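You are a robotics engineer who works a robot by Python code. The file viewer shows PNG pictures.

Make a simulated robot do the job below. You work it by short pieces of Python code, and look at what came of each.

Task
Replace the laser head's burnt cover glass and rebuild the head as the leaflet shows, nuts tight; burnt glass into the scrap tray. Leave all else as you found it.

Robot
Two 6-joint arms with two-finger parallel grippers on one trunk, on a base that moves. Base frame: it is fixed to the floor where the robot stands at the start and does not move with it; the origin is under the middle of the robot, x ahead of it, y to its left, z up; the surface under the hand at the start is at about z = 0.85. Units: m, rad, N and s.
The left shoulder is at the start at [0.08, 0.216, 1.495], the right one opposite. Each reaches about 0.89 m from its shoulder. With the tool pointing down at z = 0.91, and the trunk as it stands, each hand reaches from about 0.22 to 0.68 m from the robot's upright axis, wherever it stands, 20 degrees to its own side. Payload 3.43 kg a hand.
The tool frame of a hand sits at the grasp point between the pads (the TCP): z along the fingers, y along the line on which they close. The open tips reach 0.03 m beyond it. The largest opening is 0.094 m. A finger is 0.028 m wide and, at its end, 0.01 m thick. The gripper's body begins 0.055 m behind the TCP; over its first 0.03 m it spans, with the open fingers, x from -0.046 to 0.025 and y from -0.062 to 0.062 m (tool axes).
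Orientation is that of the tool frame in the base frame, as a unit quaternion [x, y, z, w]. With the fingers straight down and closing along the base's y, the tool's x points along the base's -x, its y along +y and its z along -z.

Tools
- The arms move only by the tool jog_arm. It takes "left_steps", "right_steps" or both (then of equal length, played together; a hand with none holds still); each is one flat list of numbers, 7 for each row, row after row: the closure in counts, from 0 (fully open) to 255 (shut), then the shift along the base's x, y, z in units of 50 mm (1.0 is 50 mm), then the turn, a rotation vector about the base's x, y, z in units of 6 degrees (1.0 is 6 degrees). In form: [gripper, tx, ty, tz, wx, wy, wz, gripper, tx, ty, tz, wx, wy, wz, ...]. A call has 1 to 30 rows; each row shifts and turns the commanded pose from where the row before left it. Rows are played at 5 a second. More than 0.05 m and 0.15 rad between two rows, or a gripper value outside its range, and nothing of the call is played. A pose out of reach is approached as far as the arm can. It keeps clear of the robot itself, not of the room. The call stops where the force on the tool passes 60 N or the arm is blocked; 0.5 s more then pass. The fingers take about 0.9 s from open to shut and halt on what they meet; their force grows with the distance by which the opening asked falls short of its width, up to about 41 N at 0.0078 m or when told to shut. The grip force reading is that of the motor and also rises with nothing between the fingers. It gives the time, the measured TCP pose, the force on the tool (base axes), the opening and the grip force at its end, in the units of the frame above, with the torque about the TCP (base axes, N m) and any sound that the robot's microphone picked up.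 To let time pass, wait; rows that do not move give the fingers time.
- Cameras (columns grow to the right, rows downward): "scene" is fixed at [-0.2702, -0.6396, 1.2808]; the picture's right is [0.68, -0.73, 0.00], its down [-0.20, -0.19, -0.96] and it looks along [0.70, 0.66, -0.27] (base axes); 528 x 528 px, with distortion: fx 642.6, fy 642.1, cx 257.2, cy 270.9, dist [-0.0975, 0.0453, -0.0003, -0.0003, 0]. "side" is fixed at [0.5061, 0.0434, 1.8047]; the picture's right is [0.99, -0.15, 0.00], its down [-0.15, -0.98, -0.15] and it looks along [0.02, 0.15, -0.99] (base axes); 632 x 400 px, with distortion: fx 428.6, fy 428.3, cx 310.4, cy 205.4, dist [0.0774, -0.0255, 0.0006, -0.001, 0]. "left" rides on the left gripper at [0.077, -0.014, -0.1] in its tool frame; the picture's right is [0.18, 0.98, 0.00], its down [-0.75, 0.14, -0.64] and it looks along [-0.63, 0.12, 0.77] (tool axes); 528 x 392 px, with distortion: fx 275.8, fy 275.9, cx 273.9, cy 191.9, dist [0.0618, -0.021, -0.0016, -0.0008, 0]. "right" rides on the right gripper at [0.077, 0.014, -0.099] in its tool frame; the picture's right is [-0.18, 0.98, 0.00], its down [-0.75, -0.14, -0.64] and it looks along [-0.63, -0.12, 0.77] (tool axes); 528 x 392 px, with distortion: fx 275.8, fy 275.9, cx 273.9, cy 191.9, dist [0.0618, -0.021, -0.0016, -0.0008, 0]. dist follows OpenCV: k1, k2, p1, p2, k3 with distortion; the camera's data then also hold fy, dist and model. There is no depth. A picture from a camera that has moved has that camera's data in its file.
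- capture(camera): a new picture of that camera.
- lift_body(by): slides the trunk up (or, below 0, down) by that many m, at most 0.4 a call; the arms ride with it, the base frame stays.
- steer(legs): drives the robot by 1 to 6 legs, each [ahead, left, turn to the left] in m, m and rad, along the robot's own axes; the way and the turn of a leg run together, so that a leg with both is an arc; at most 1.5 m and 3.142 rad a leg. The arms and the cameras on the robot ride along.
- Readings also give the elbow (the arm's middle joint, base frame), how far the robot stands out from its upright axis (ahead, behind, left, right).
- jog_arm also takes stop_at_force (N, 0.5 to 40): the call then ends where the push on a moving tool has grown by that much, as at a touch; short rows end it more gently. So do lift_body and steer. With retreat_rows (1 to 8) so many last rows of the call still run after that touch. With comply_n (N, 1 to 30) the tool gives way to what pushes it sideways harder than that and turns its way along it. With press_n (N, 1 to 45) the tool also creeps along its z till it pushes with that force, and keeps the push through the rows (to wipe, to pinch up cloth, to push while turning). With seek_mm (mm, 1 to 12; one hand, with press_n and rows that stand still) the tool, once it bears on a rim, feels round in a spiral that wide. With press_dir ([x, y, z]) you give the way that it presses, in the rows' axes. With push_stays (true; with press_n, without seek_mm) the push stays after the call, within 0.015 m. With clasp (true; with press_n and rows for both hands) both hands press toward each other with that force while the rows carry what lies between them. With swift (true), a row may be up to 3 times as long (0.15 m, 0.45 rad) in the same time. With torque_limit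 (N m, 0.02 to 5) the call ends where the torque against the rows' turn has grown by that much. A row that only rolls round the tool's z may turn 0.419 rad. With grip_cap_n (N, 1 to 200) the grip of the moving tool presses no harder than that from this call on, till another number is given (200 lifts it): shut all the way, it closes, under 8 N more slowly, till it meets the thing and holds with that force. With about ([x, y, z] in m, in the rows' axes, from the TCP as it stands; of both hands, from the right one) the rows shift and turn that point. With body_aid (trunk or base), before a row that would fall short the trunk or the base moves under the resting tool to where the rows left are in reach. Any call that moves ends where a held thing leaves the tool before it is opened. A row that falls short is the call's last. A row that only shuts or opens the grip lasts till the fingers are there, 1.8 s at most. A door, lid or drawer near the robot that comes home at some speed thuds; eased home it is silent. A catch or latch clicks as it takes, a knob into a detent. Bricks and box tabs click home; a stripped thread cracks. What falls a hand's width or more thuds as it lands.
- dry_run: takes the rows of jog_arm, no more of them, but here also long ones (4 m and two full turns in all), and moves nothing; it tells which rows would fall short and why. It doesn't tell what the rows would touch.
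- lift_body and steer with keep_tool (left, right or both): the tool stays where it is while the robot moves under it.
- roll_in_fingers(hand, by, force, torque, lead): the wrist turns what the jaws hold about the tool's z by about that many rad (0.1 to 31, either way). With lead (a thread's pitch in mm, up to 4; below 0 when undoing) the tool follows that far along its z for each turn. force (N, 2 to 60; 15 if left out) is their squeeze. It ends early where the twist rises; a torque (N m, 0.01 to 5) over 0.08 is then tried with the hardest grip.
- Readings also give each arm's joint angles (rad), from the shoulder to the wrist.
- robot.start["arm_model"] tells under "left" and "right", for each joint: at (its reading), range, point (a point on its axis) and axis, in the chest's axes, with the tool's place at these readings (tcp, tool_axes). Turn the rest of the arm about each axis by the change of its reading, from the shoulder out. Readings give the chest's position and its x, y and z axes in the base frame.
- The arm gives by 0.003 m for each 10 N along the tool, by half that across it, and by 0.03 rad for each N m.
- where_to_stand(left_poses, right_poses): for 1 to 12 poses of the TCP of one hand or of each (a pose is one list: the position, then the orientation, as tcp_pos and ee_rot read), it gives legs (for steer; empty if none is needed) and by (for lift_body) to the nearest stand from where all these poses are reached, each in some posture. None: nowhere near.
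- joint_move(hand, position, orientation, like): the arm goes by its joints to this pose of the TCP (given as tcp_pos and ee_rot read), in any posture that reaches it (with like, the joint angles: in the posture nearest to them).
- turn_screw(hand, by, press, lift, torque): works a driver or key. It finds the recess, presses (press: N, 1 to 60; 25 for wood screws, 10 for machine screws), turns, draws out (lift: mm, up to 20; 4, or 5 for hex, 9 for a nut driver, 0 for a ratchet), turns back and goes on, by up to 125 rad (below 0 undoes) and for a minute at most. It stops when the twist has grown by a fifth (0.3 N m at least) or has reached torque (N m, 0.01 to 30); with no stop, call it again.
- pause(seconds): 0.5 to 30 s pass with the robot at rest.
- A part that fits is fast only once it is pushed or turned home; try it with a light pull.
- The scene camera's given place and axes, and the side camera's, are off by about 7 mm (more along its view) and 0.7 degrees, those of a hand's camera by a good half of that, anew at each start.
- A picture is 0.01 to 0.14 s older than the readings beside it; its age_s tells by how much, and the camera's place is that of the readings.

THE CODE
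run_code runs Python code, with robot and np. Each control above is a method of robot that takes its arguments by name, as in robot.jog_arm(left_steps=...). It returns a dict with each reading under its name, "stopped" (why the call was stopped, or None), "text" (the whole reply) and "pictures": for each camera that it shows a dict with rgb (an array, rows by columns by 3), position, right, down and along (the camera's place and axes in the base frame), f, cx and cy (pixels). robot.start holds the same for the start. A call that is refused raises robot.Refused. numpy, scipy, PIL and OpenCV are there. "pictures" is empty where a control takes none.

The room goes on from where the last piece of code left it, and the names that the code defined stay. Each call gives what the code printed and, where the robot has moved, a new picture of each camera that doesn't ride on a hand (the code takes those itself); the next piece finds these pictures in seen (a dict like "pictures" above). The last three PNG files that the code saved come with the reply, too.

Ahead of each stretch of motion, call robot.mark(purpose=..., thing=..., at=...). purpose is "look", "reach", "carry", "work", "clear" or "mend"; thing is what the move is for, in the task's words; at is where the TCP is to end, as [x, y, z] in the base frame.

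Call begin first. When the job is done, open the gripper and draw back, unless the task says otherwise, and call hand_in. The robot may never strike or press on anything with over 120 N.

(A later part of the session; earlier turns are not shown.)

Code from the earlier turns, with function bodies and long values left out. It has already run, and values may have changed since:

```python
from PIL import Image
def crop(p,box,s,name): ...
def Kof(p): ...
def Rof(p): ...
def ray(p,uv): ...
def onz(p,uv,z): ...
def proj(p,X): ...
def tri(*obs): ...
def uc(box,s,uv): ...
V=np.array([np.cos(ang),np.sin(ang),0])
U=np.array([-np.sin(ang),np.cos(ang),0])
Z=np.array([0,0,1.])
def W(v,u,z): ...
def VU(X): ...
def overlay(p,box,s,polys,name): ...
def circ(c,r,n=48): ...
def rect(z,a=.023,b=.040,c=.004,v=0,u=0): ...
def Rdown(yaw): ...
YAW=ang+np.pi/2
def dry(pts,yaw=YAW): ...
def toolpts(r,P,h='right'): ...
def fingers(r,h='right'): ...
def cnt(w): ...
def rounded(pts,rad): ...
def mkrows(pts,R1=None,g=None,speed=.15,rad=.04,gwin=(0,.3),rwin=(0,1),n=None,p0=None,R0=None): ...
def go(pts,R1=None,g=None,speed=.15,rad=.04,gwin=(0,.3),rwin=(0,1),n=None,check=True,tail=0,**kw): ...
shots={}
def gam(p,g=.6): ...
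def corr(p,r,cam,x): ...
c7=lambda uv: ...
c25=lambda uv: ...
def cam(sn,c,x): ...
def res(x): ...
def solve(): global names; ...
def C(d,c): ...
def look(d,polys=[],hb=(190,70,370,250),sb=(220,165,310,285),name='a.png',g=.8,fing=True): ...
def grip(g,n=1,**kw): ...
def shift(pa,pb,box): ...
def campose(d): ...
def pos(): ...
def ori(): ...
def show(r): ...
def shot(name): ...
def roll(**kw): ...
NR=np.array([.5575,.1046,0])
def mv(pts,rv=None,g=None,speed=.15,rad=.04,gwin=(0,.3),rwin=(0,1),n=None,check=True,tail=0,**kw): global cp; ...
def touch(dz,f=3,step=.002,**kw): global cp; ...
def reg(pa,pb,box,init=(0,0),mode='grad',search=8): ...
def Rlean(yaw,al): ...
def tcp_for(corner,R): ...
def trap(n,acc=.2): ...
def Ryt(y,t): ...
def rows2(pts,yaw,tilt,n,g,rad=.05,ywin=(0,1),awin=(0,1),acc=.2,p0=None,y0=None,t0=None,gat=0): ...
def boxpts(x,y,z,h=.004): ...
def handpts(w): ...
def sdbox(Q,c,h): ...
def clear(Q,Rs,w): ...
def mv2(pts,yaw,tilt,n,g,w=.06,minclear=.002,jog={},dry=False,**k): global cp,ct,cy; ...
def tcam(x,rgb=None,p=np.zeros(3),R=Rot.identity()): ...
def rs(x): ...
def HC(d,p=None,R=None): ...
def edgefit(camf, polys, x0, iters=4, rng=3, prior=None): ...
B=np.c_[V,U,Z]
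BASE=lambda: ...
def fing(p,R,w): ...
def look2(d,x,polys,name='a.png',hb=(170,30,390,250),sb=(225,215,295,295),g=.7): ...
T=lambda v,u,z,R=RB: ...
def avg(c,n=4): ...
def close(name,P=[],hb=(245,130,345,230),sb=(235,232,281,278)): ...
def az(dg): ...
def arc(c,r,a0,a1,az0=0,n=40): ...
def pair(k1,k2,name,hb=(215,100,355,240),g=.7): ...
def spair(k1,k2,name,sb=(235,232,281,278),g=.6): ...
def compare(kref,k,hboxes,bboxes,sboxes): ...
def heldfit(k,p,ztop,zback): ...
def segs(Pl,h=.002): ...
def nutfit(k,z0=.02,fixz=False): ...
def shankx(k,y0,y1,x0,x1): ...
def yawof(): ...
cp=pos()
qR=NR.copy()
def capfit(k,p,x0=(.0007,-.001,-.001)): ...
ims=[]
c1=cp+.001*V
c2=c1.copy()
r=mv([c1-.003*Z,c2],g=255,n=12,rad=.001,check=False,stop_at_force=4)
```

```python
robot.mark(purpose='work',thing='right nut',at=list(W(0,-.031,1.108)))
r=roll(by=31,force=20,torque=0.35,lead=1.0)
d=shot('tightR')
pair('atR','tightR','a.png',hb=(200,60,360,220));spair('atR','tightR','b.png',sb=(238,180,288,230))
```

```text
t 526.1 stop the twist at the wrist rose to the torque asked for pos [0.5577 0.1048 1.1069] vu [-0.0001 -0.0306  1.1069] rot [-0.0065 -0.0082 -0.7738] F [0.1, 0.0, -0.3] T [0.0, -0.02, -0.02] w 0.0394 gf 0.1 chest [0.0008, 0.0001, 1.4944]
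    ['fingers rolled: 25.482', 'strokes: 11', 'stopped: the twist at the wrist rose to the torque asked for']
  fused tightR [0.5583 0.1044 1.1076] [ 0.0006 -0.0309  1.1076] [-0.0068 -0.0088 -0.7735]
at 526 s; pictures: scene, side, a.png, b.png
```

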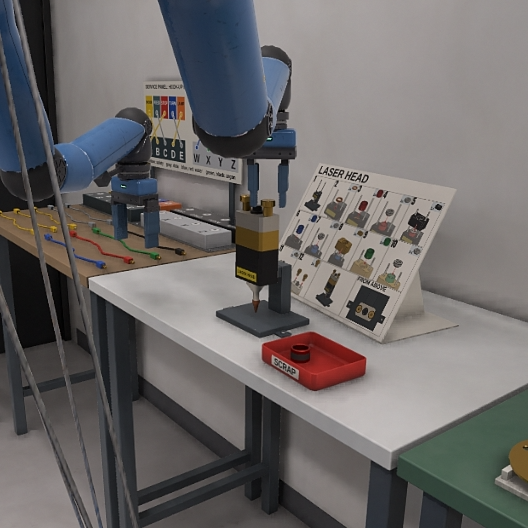

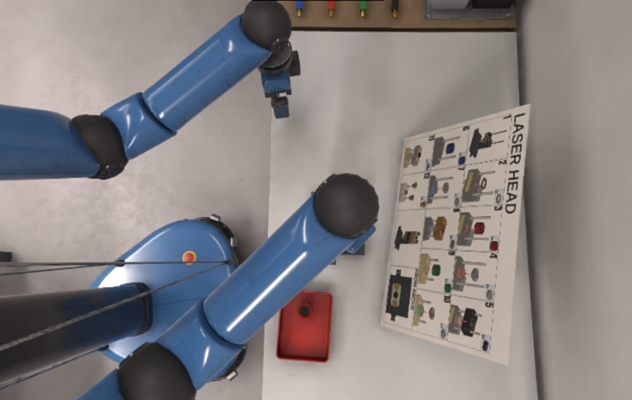

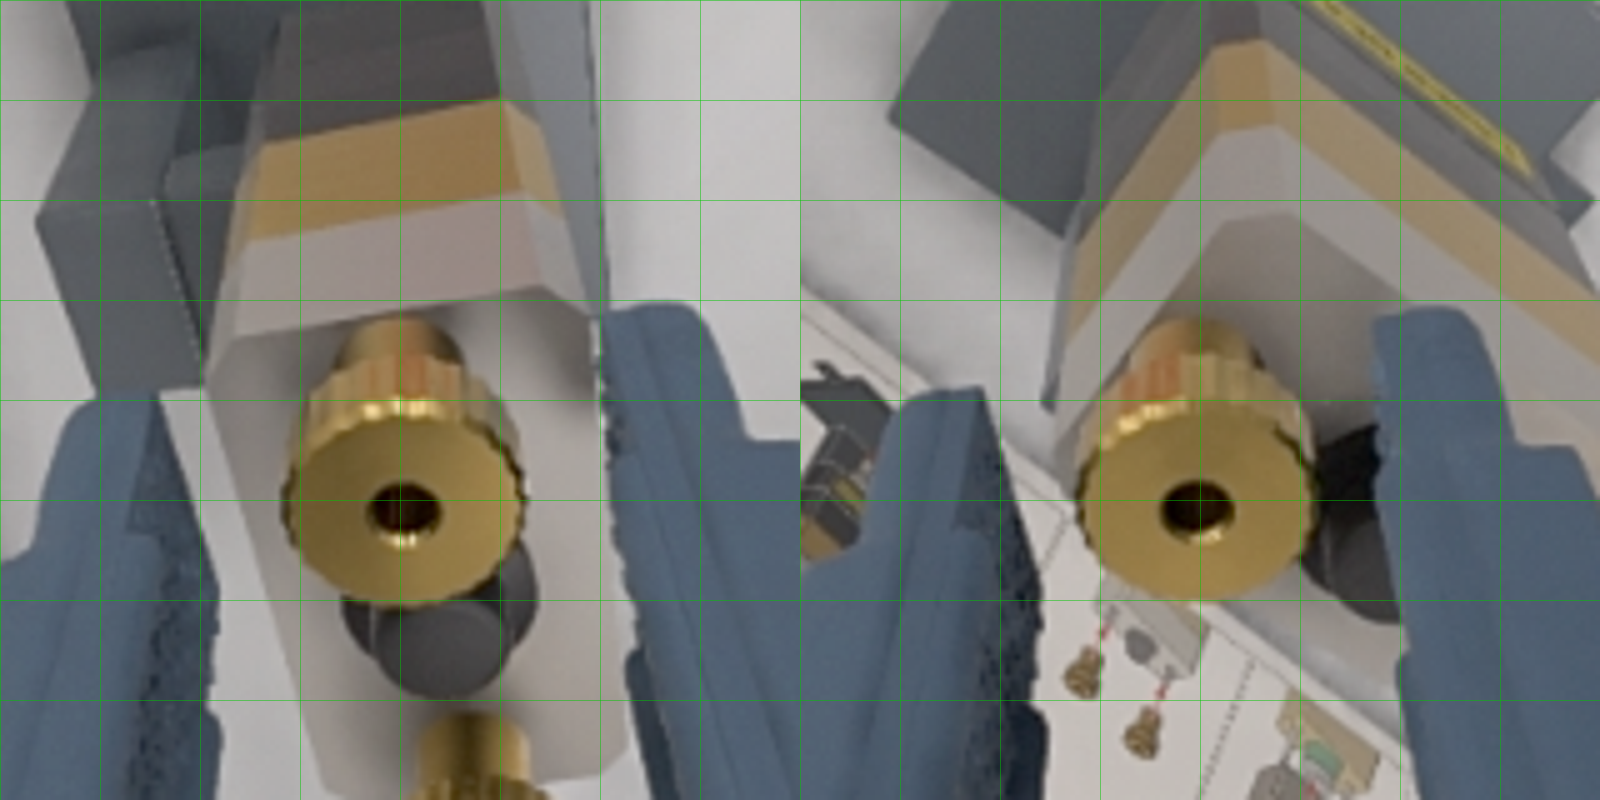

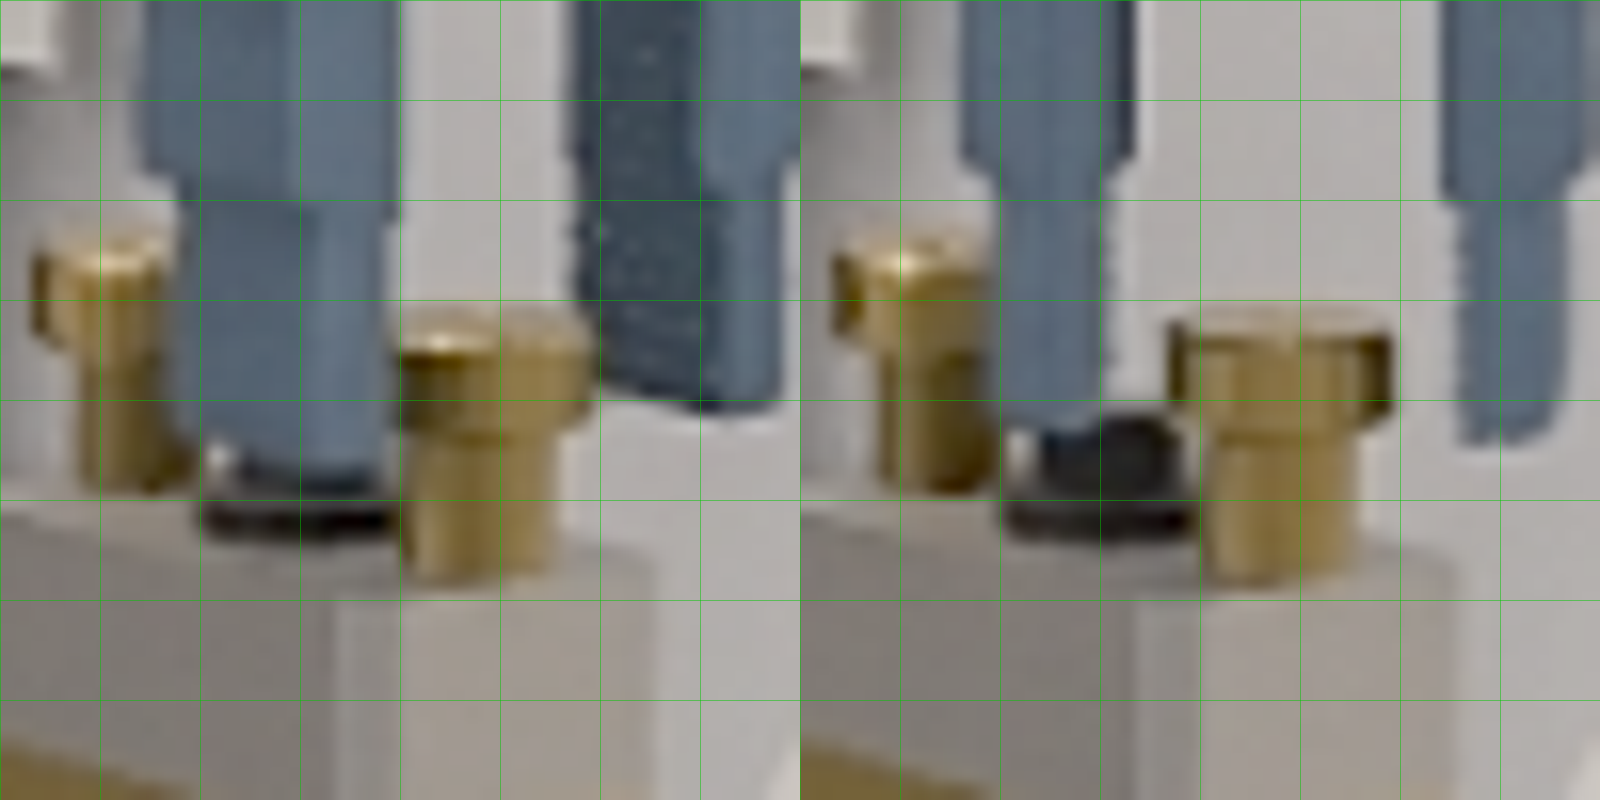

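```python
robot.mark(purpose='work',thing='right nut',at=list(pos()))
r=grip(255,grip_cap_n=200)
y0=yawof()
r=show(robot.jog_arm(right_steps=[255,0,0,0,0,0,-.45]*12,torque_limit=0.45))
print('turned',y0-yawof())
d=shot('tightR2')
```

```text
t 527.1 stop None pos [0.5578 0.1042 1.1083] vu [ 0.0001 -0.0312  1.1083] rot [-0.0065 -0.0082 -0.7738] F [-0.7, 1.2, -0.5] T [0.01, -0.03, 0.0] w 0.0247 gf 41.0 chest [0.0004, 0.0002, 1.4944]
    ["right joints allow a turn about the tool's z of: [2.967, -2.967]"]
t 531.5 stop None pos [0.5577 0.1042 1.108 ] vu [ 0.     -0.0312  1.108 ] rot [-0.011  -0.0037 -1.3324] F [0.7, 0.4, 0.7] T [-0.03, 0.02, 0.27] w 0.0247 gf 40.7 chest [0.0008, 0.0004, 1.4939]
    ["right joints allow a turn about the tool's z of: [2.443, -3.491]"]
turned 0.5585997381672712
  fused tightR2 [0.5576 0.104  1.1083] [-0.0001 -0.0314  1.1083] [-0.0104 -0.0029 -1.3314]
at 532 s; pictures: scene, side
```

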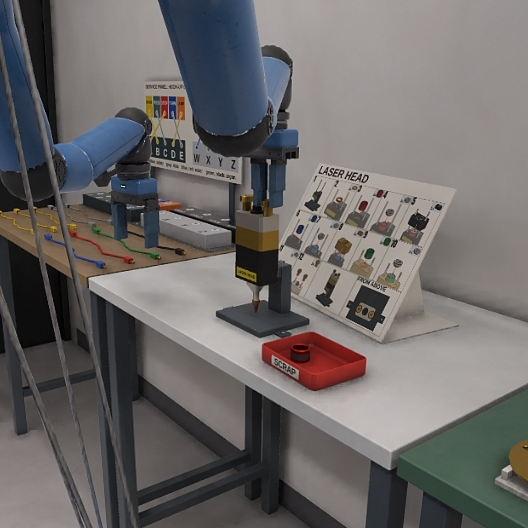

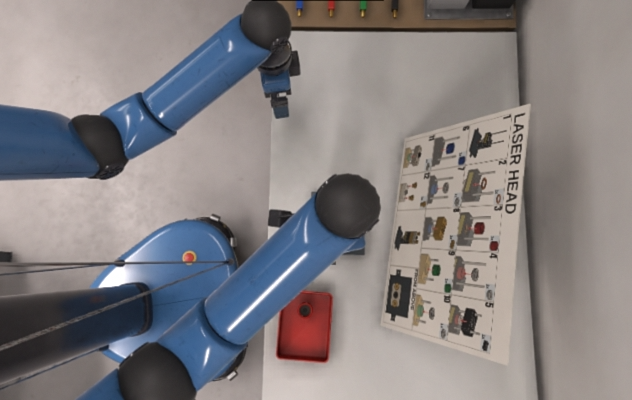

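```python
end=np.array([.64,-.097,1.13])
robot.mark(purpose='clear',thing='right nut',at=list(end))
grip(cnt(.040))
go([pos()+.036*Z,np.array([.635,.01,1.145]),end],g=0,gwin=(.3,1),speed=.12,rad=[.012,.08])
d=shot('end')
shots['end']['scene']=avg('scene');shots['end']['side']=avg('side')
spair('start','end','a.png',sb=(205,185,325,325))
a=overlay(shots['start']['side'],(260,90,540,380),2.8,[],None);b=overlay(d['side'],(260,90,540,380),2.8,[],None)
Image.fromarray(np.hstack([a,b])).save('b.png')
for nm,b in dict(nutL=(237,192,256,210),nutR=(258,196,278,216),stack=(233,215,282,255),tray=(262,360,366,392),leaflet=(340,270,420,340)).items(): print(nm,reg(shots['start']['scene'],d['scene'],b))
```

```text
t 532.3 stop None pos [0.5577 0.1036 1.1087] vu [ 0.0001 -0.0318  1.1087] rot [-0.0108 -0.0007 -1.3424] F [-0.6, 0.0, 0.4] T [-0.01, 0.01, -0.03] w 0.0398 gf 0.0 chest [0.0004, 0.0007, 1.4936]
    ["right joints allow a turn about the tool's z of: [2.443, -3.491]"]
t 535.0 stop None pos [ 0.6387 -0.0963  1.1305] vu [ 0.1124 -0.216   1.1305] rot [-0.0082 -0.007  -1.3404] F [0.0, -0.3, 0.7] T [0.01, 0.0, 0.0] w 0.0938 gf 0.1 chest [0.0003, 0.0006, 1.4936]
    ["right joints allow a turn about the tool's z of: [2.793, -3.142]"]
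  fused end [ 0.6395 -0.0963  1.1299] [ 0.1132 -0.2159  1.1299] [-0.0085 -0.0063 -1.3406]
nutL [0.   0.   0.95]
nutR [0.   0.   0.99]
stack [0.125 0.    0.99 ]
tray [0.   0.   0.92]
leaflet [0. 0. 1.]
at 535 s; pictures: scene, side, a.png, b.png
```

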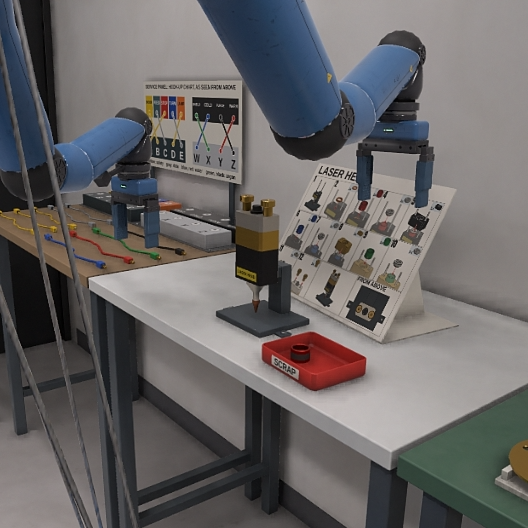

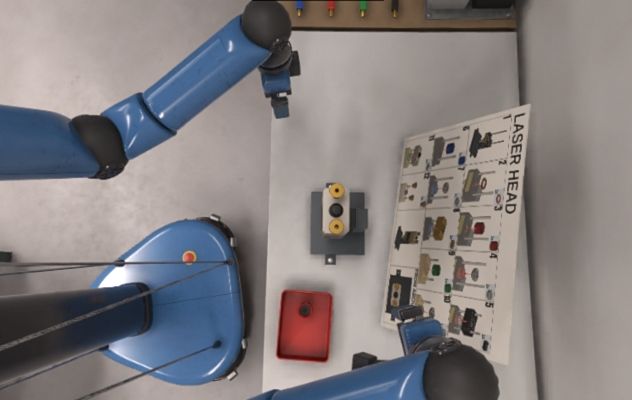

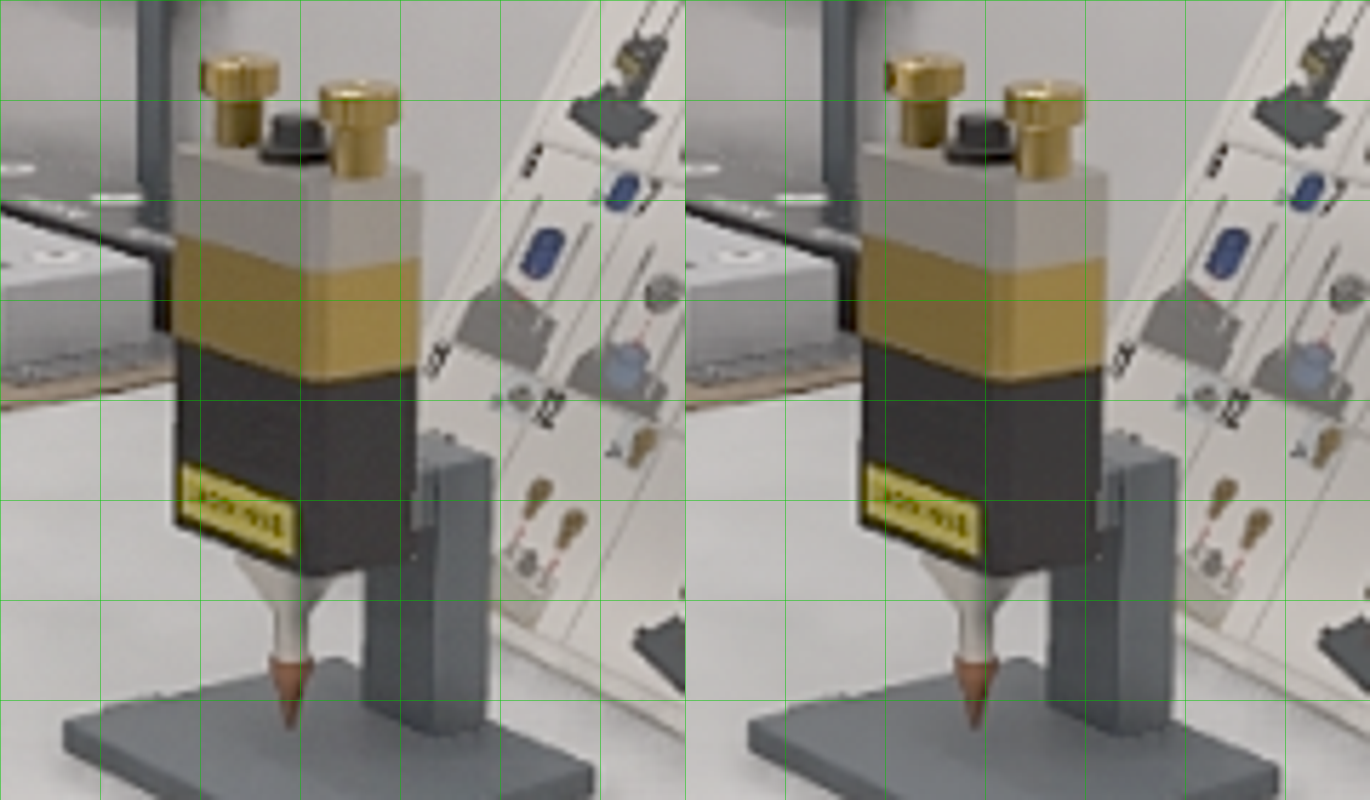

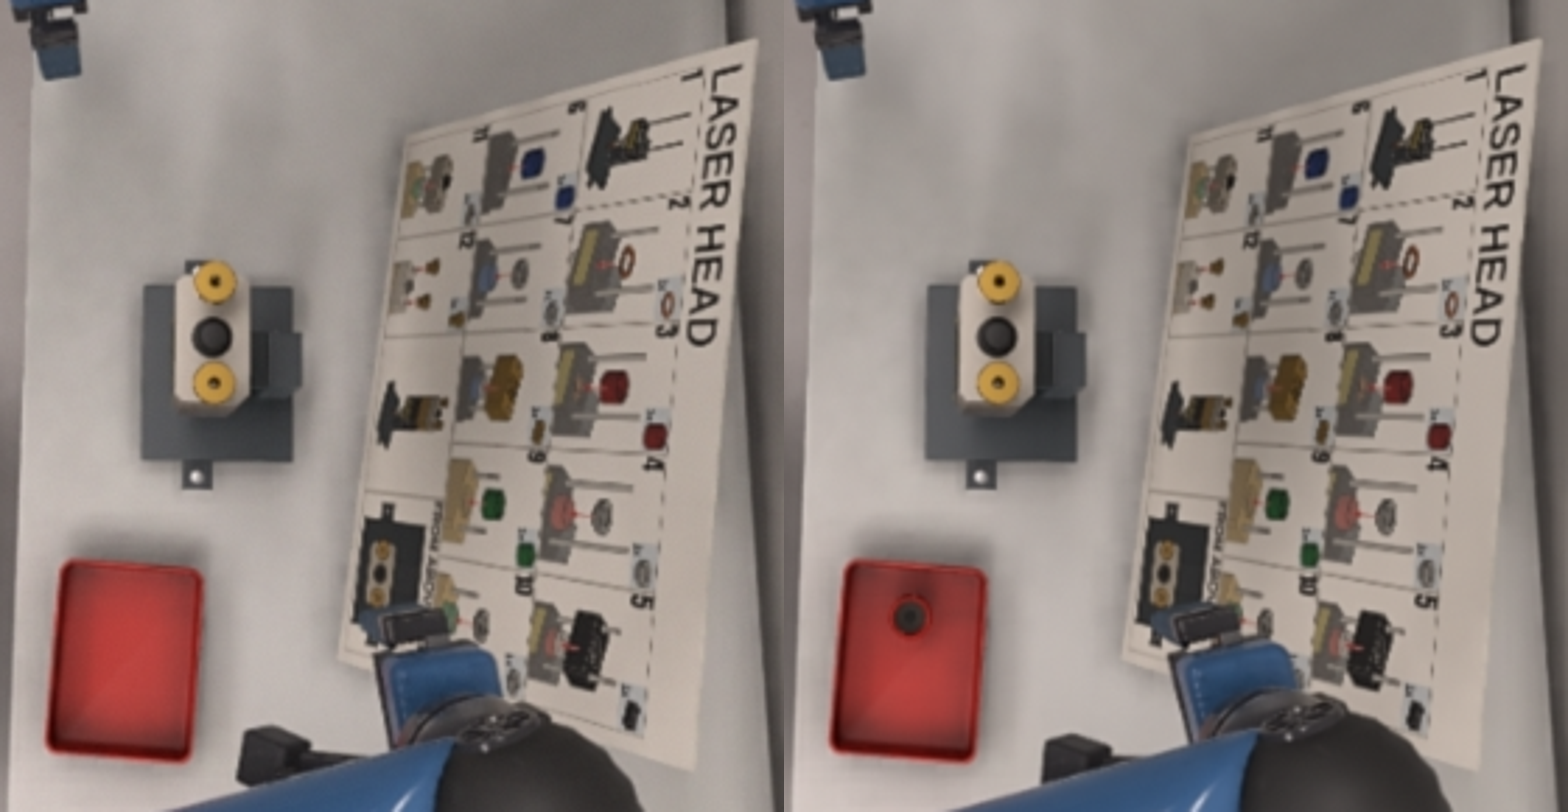

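Request:
hand_in()

```text
Handed in.
```

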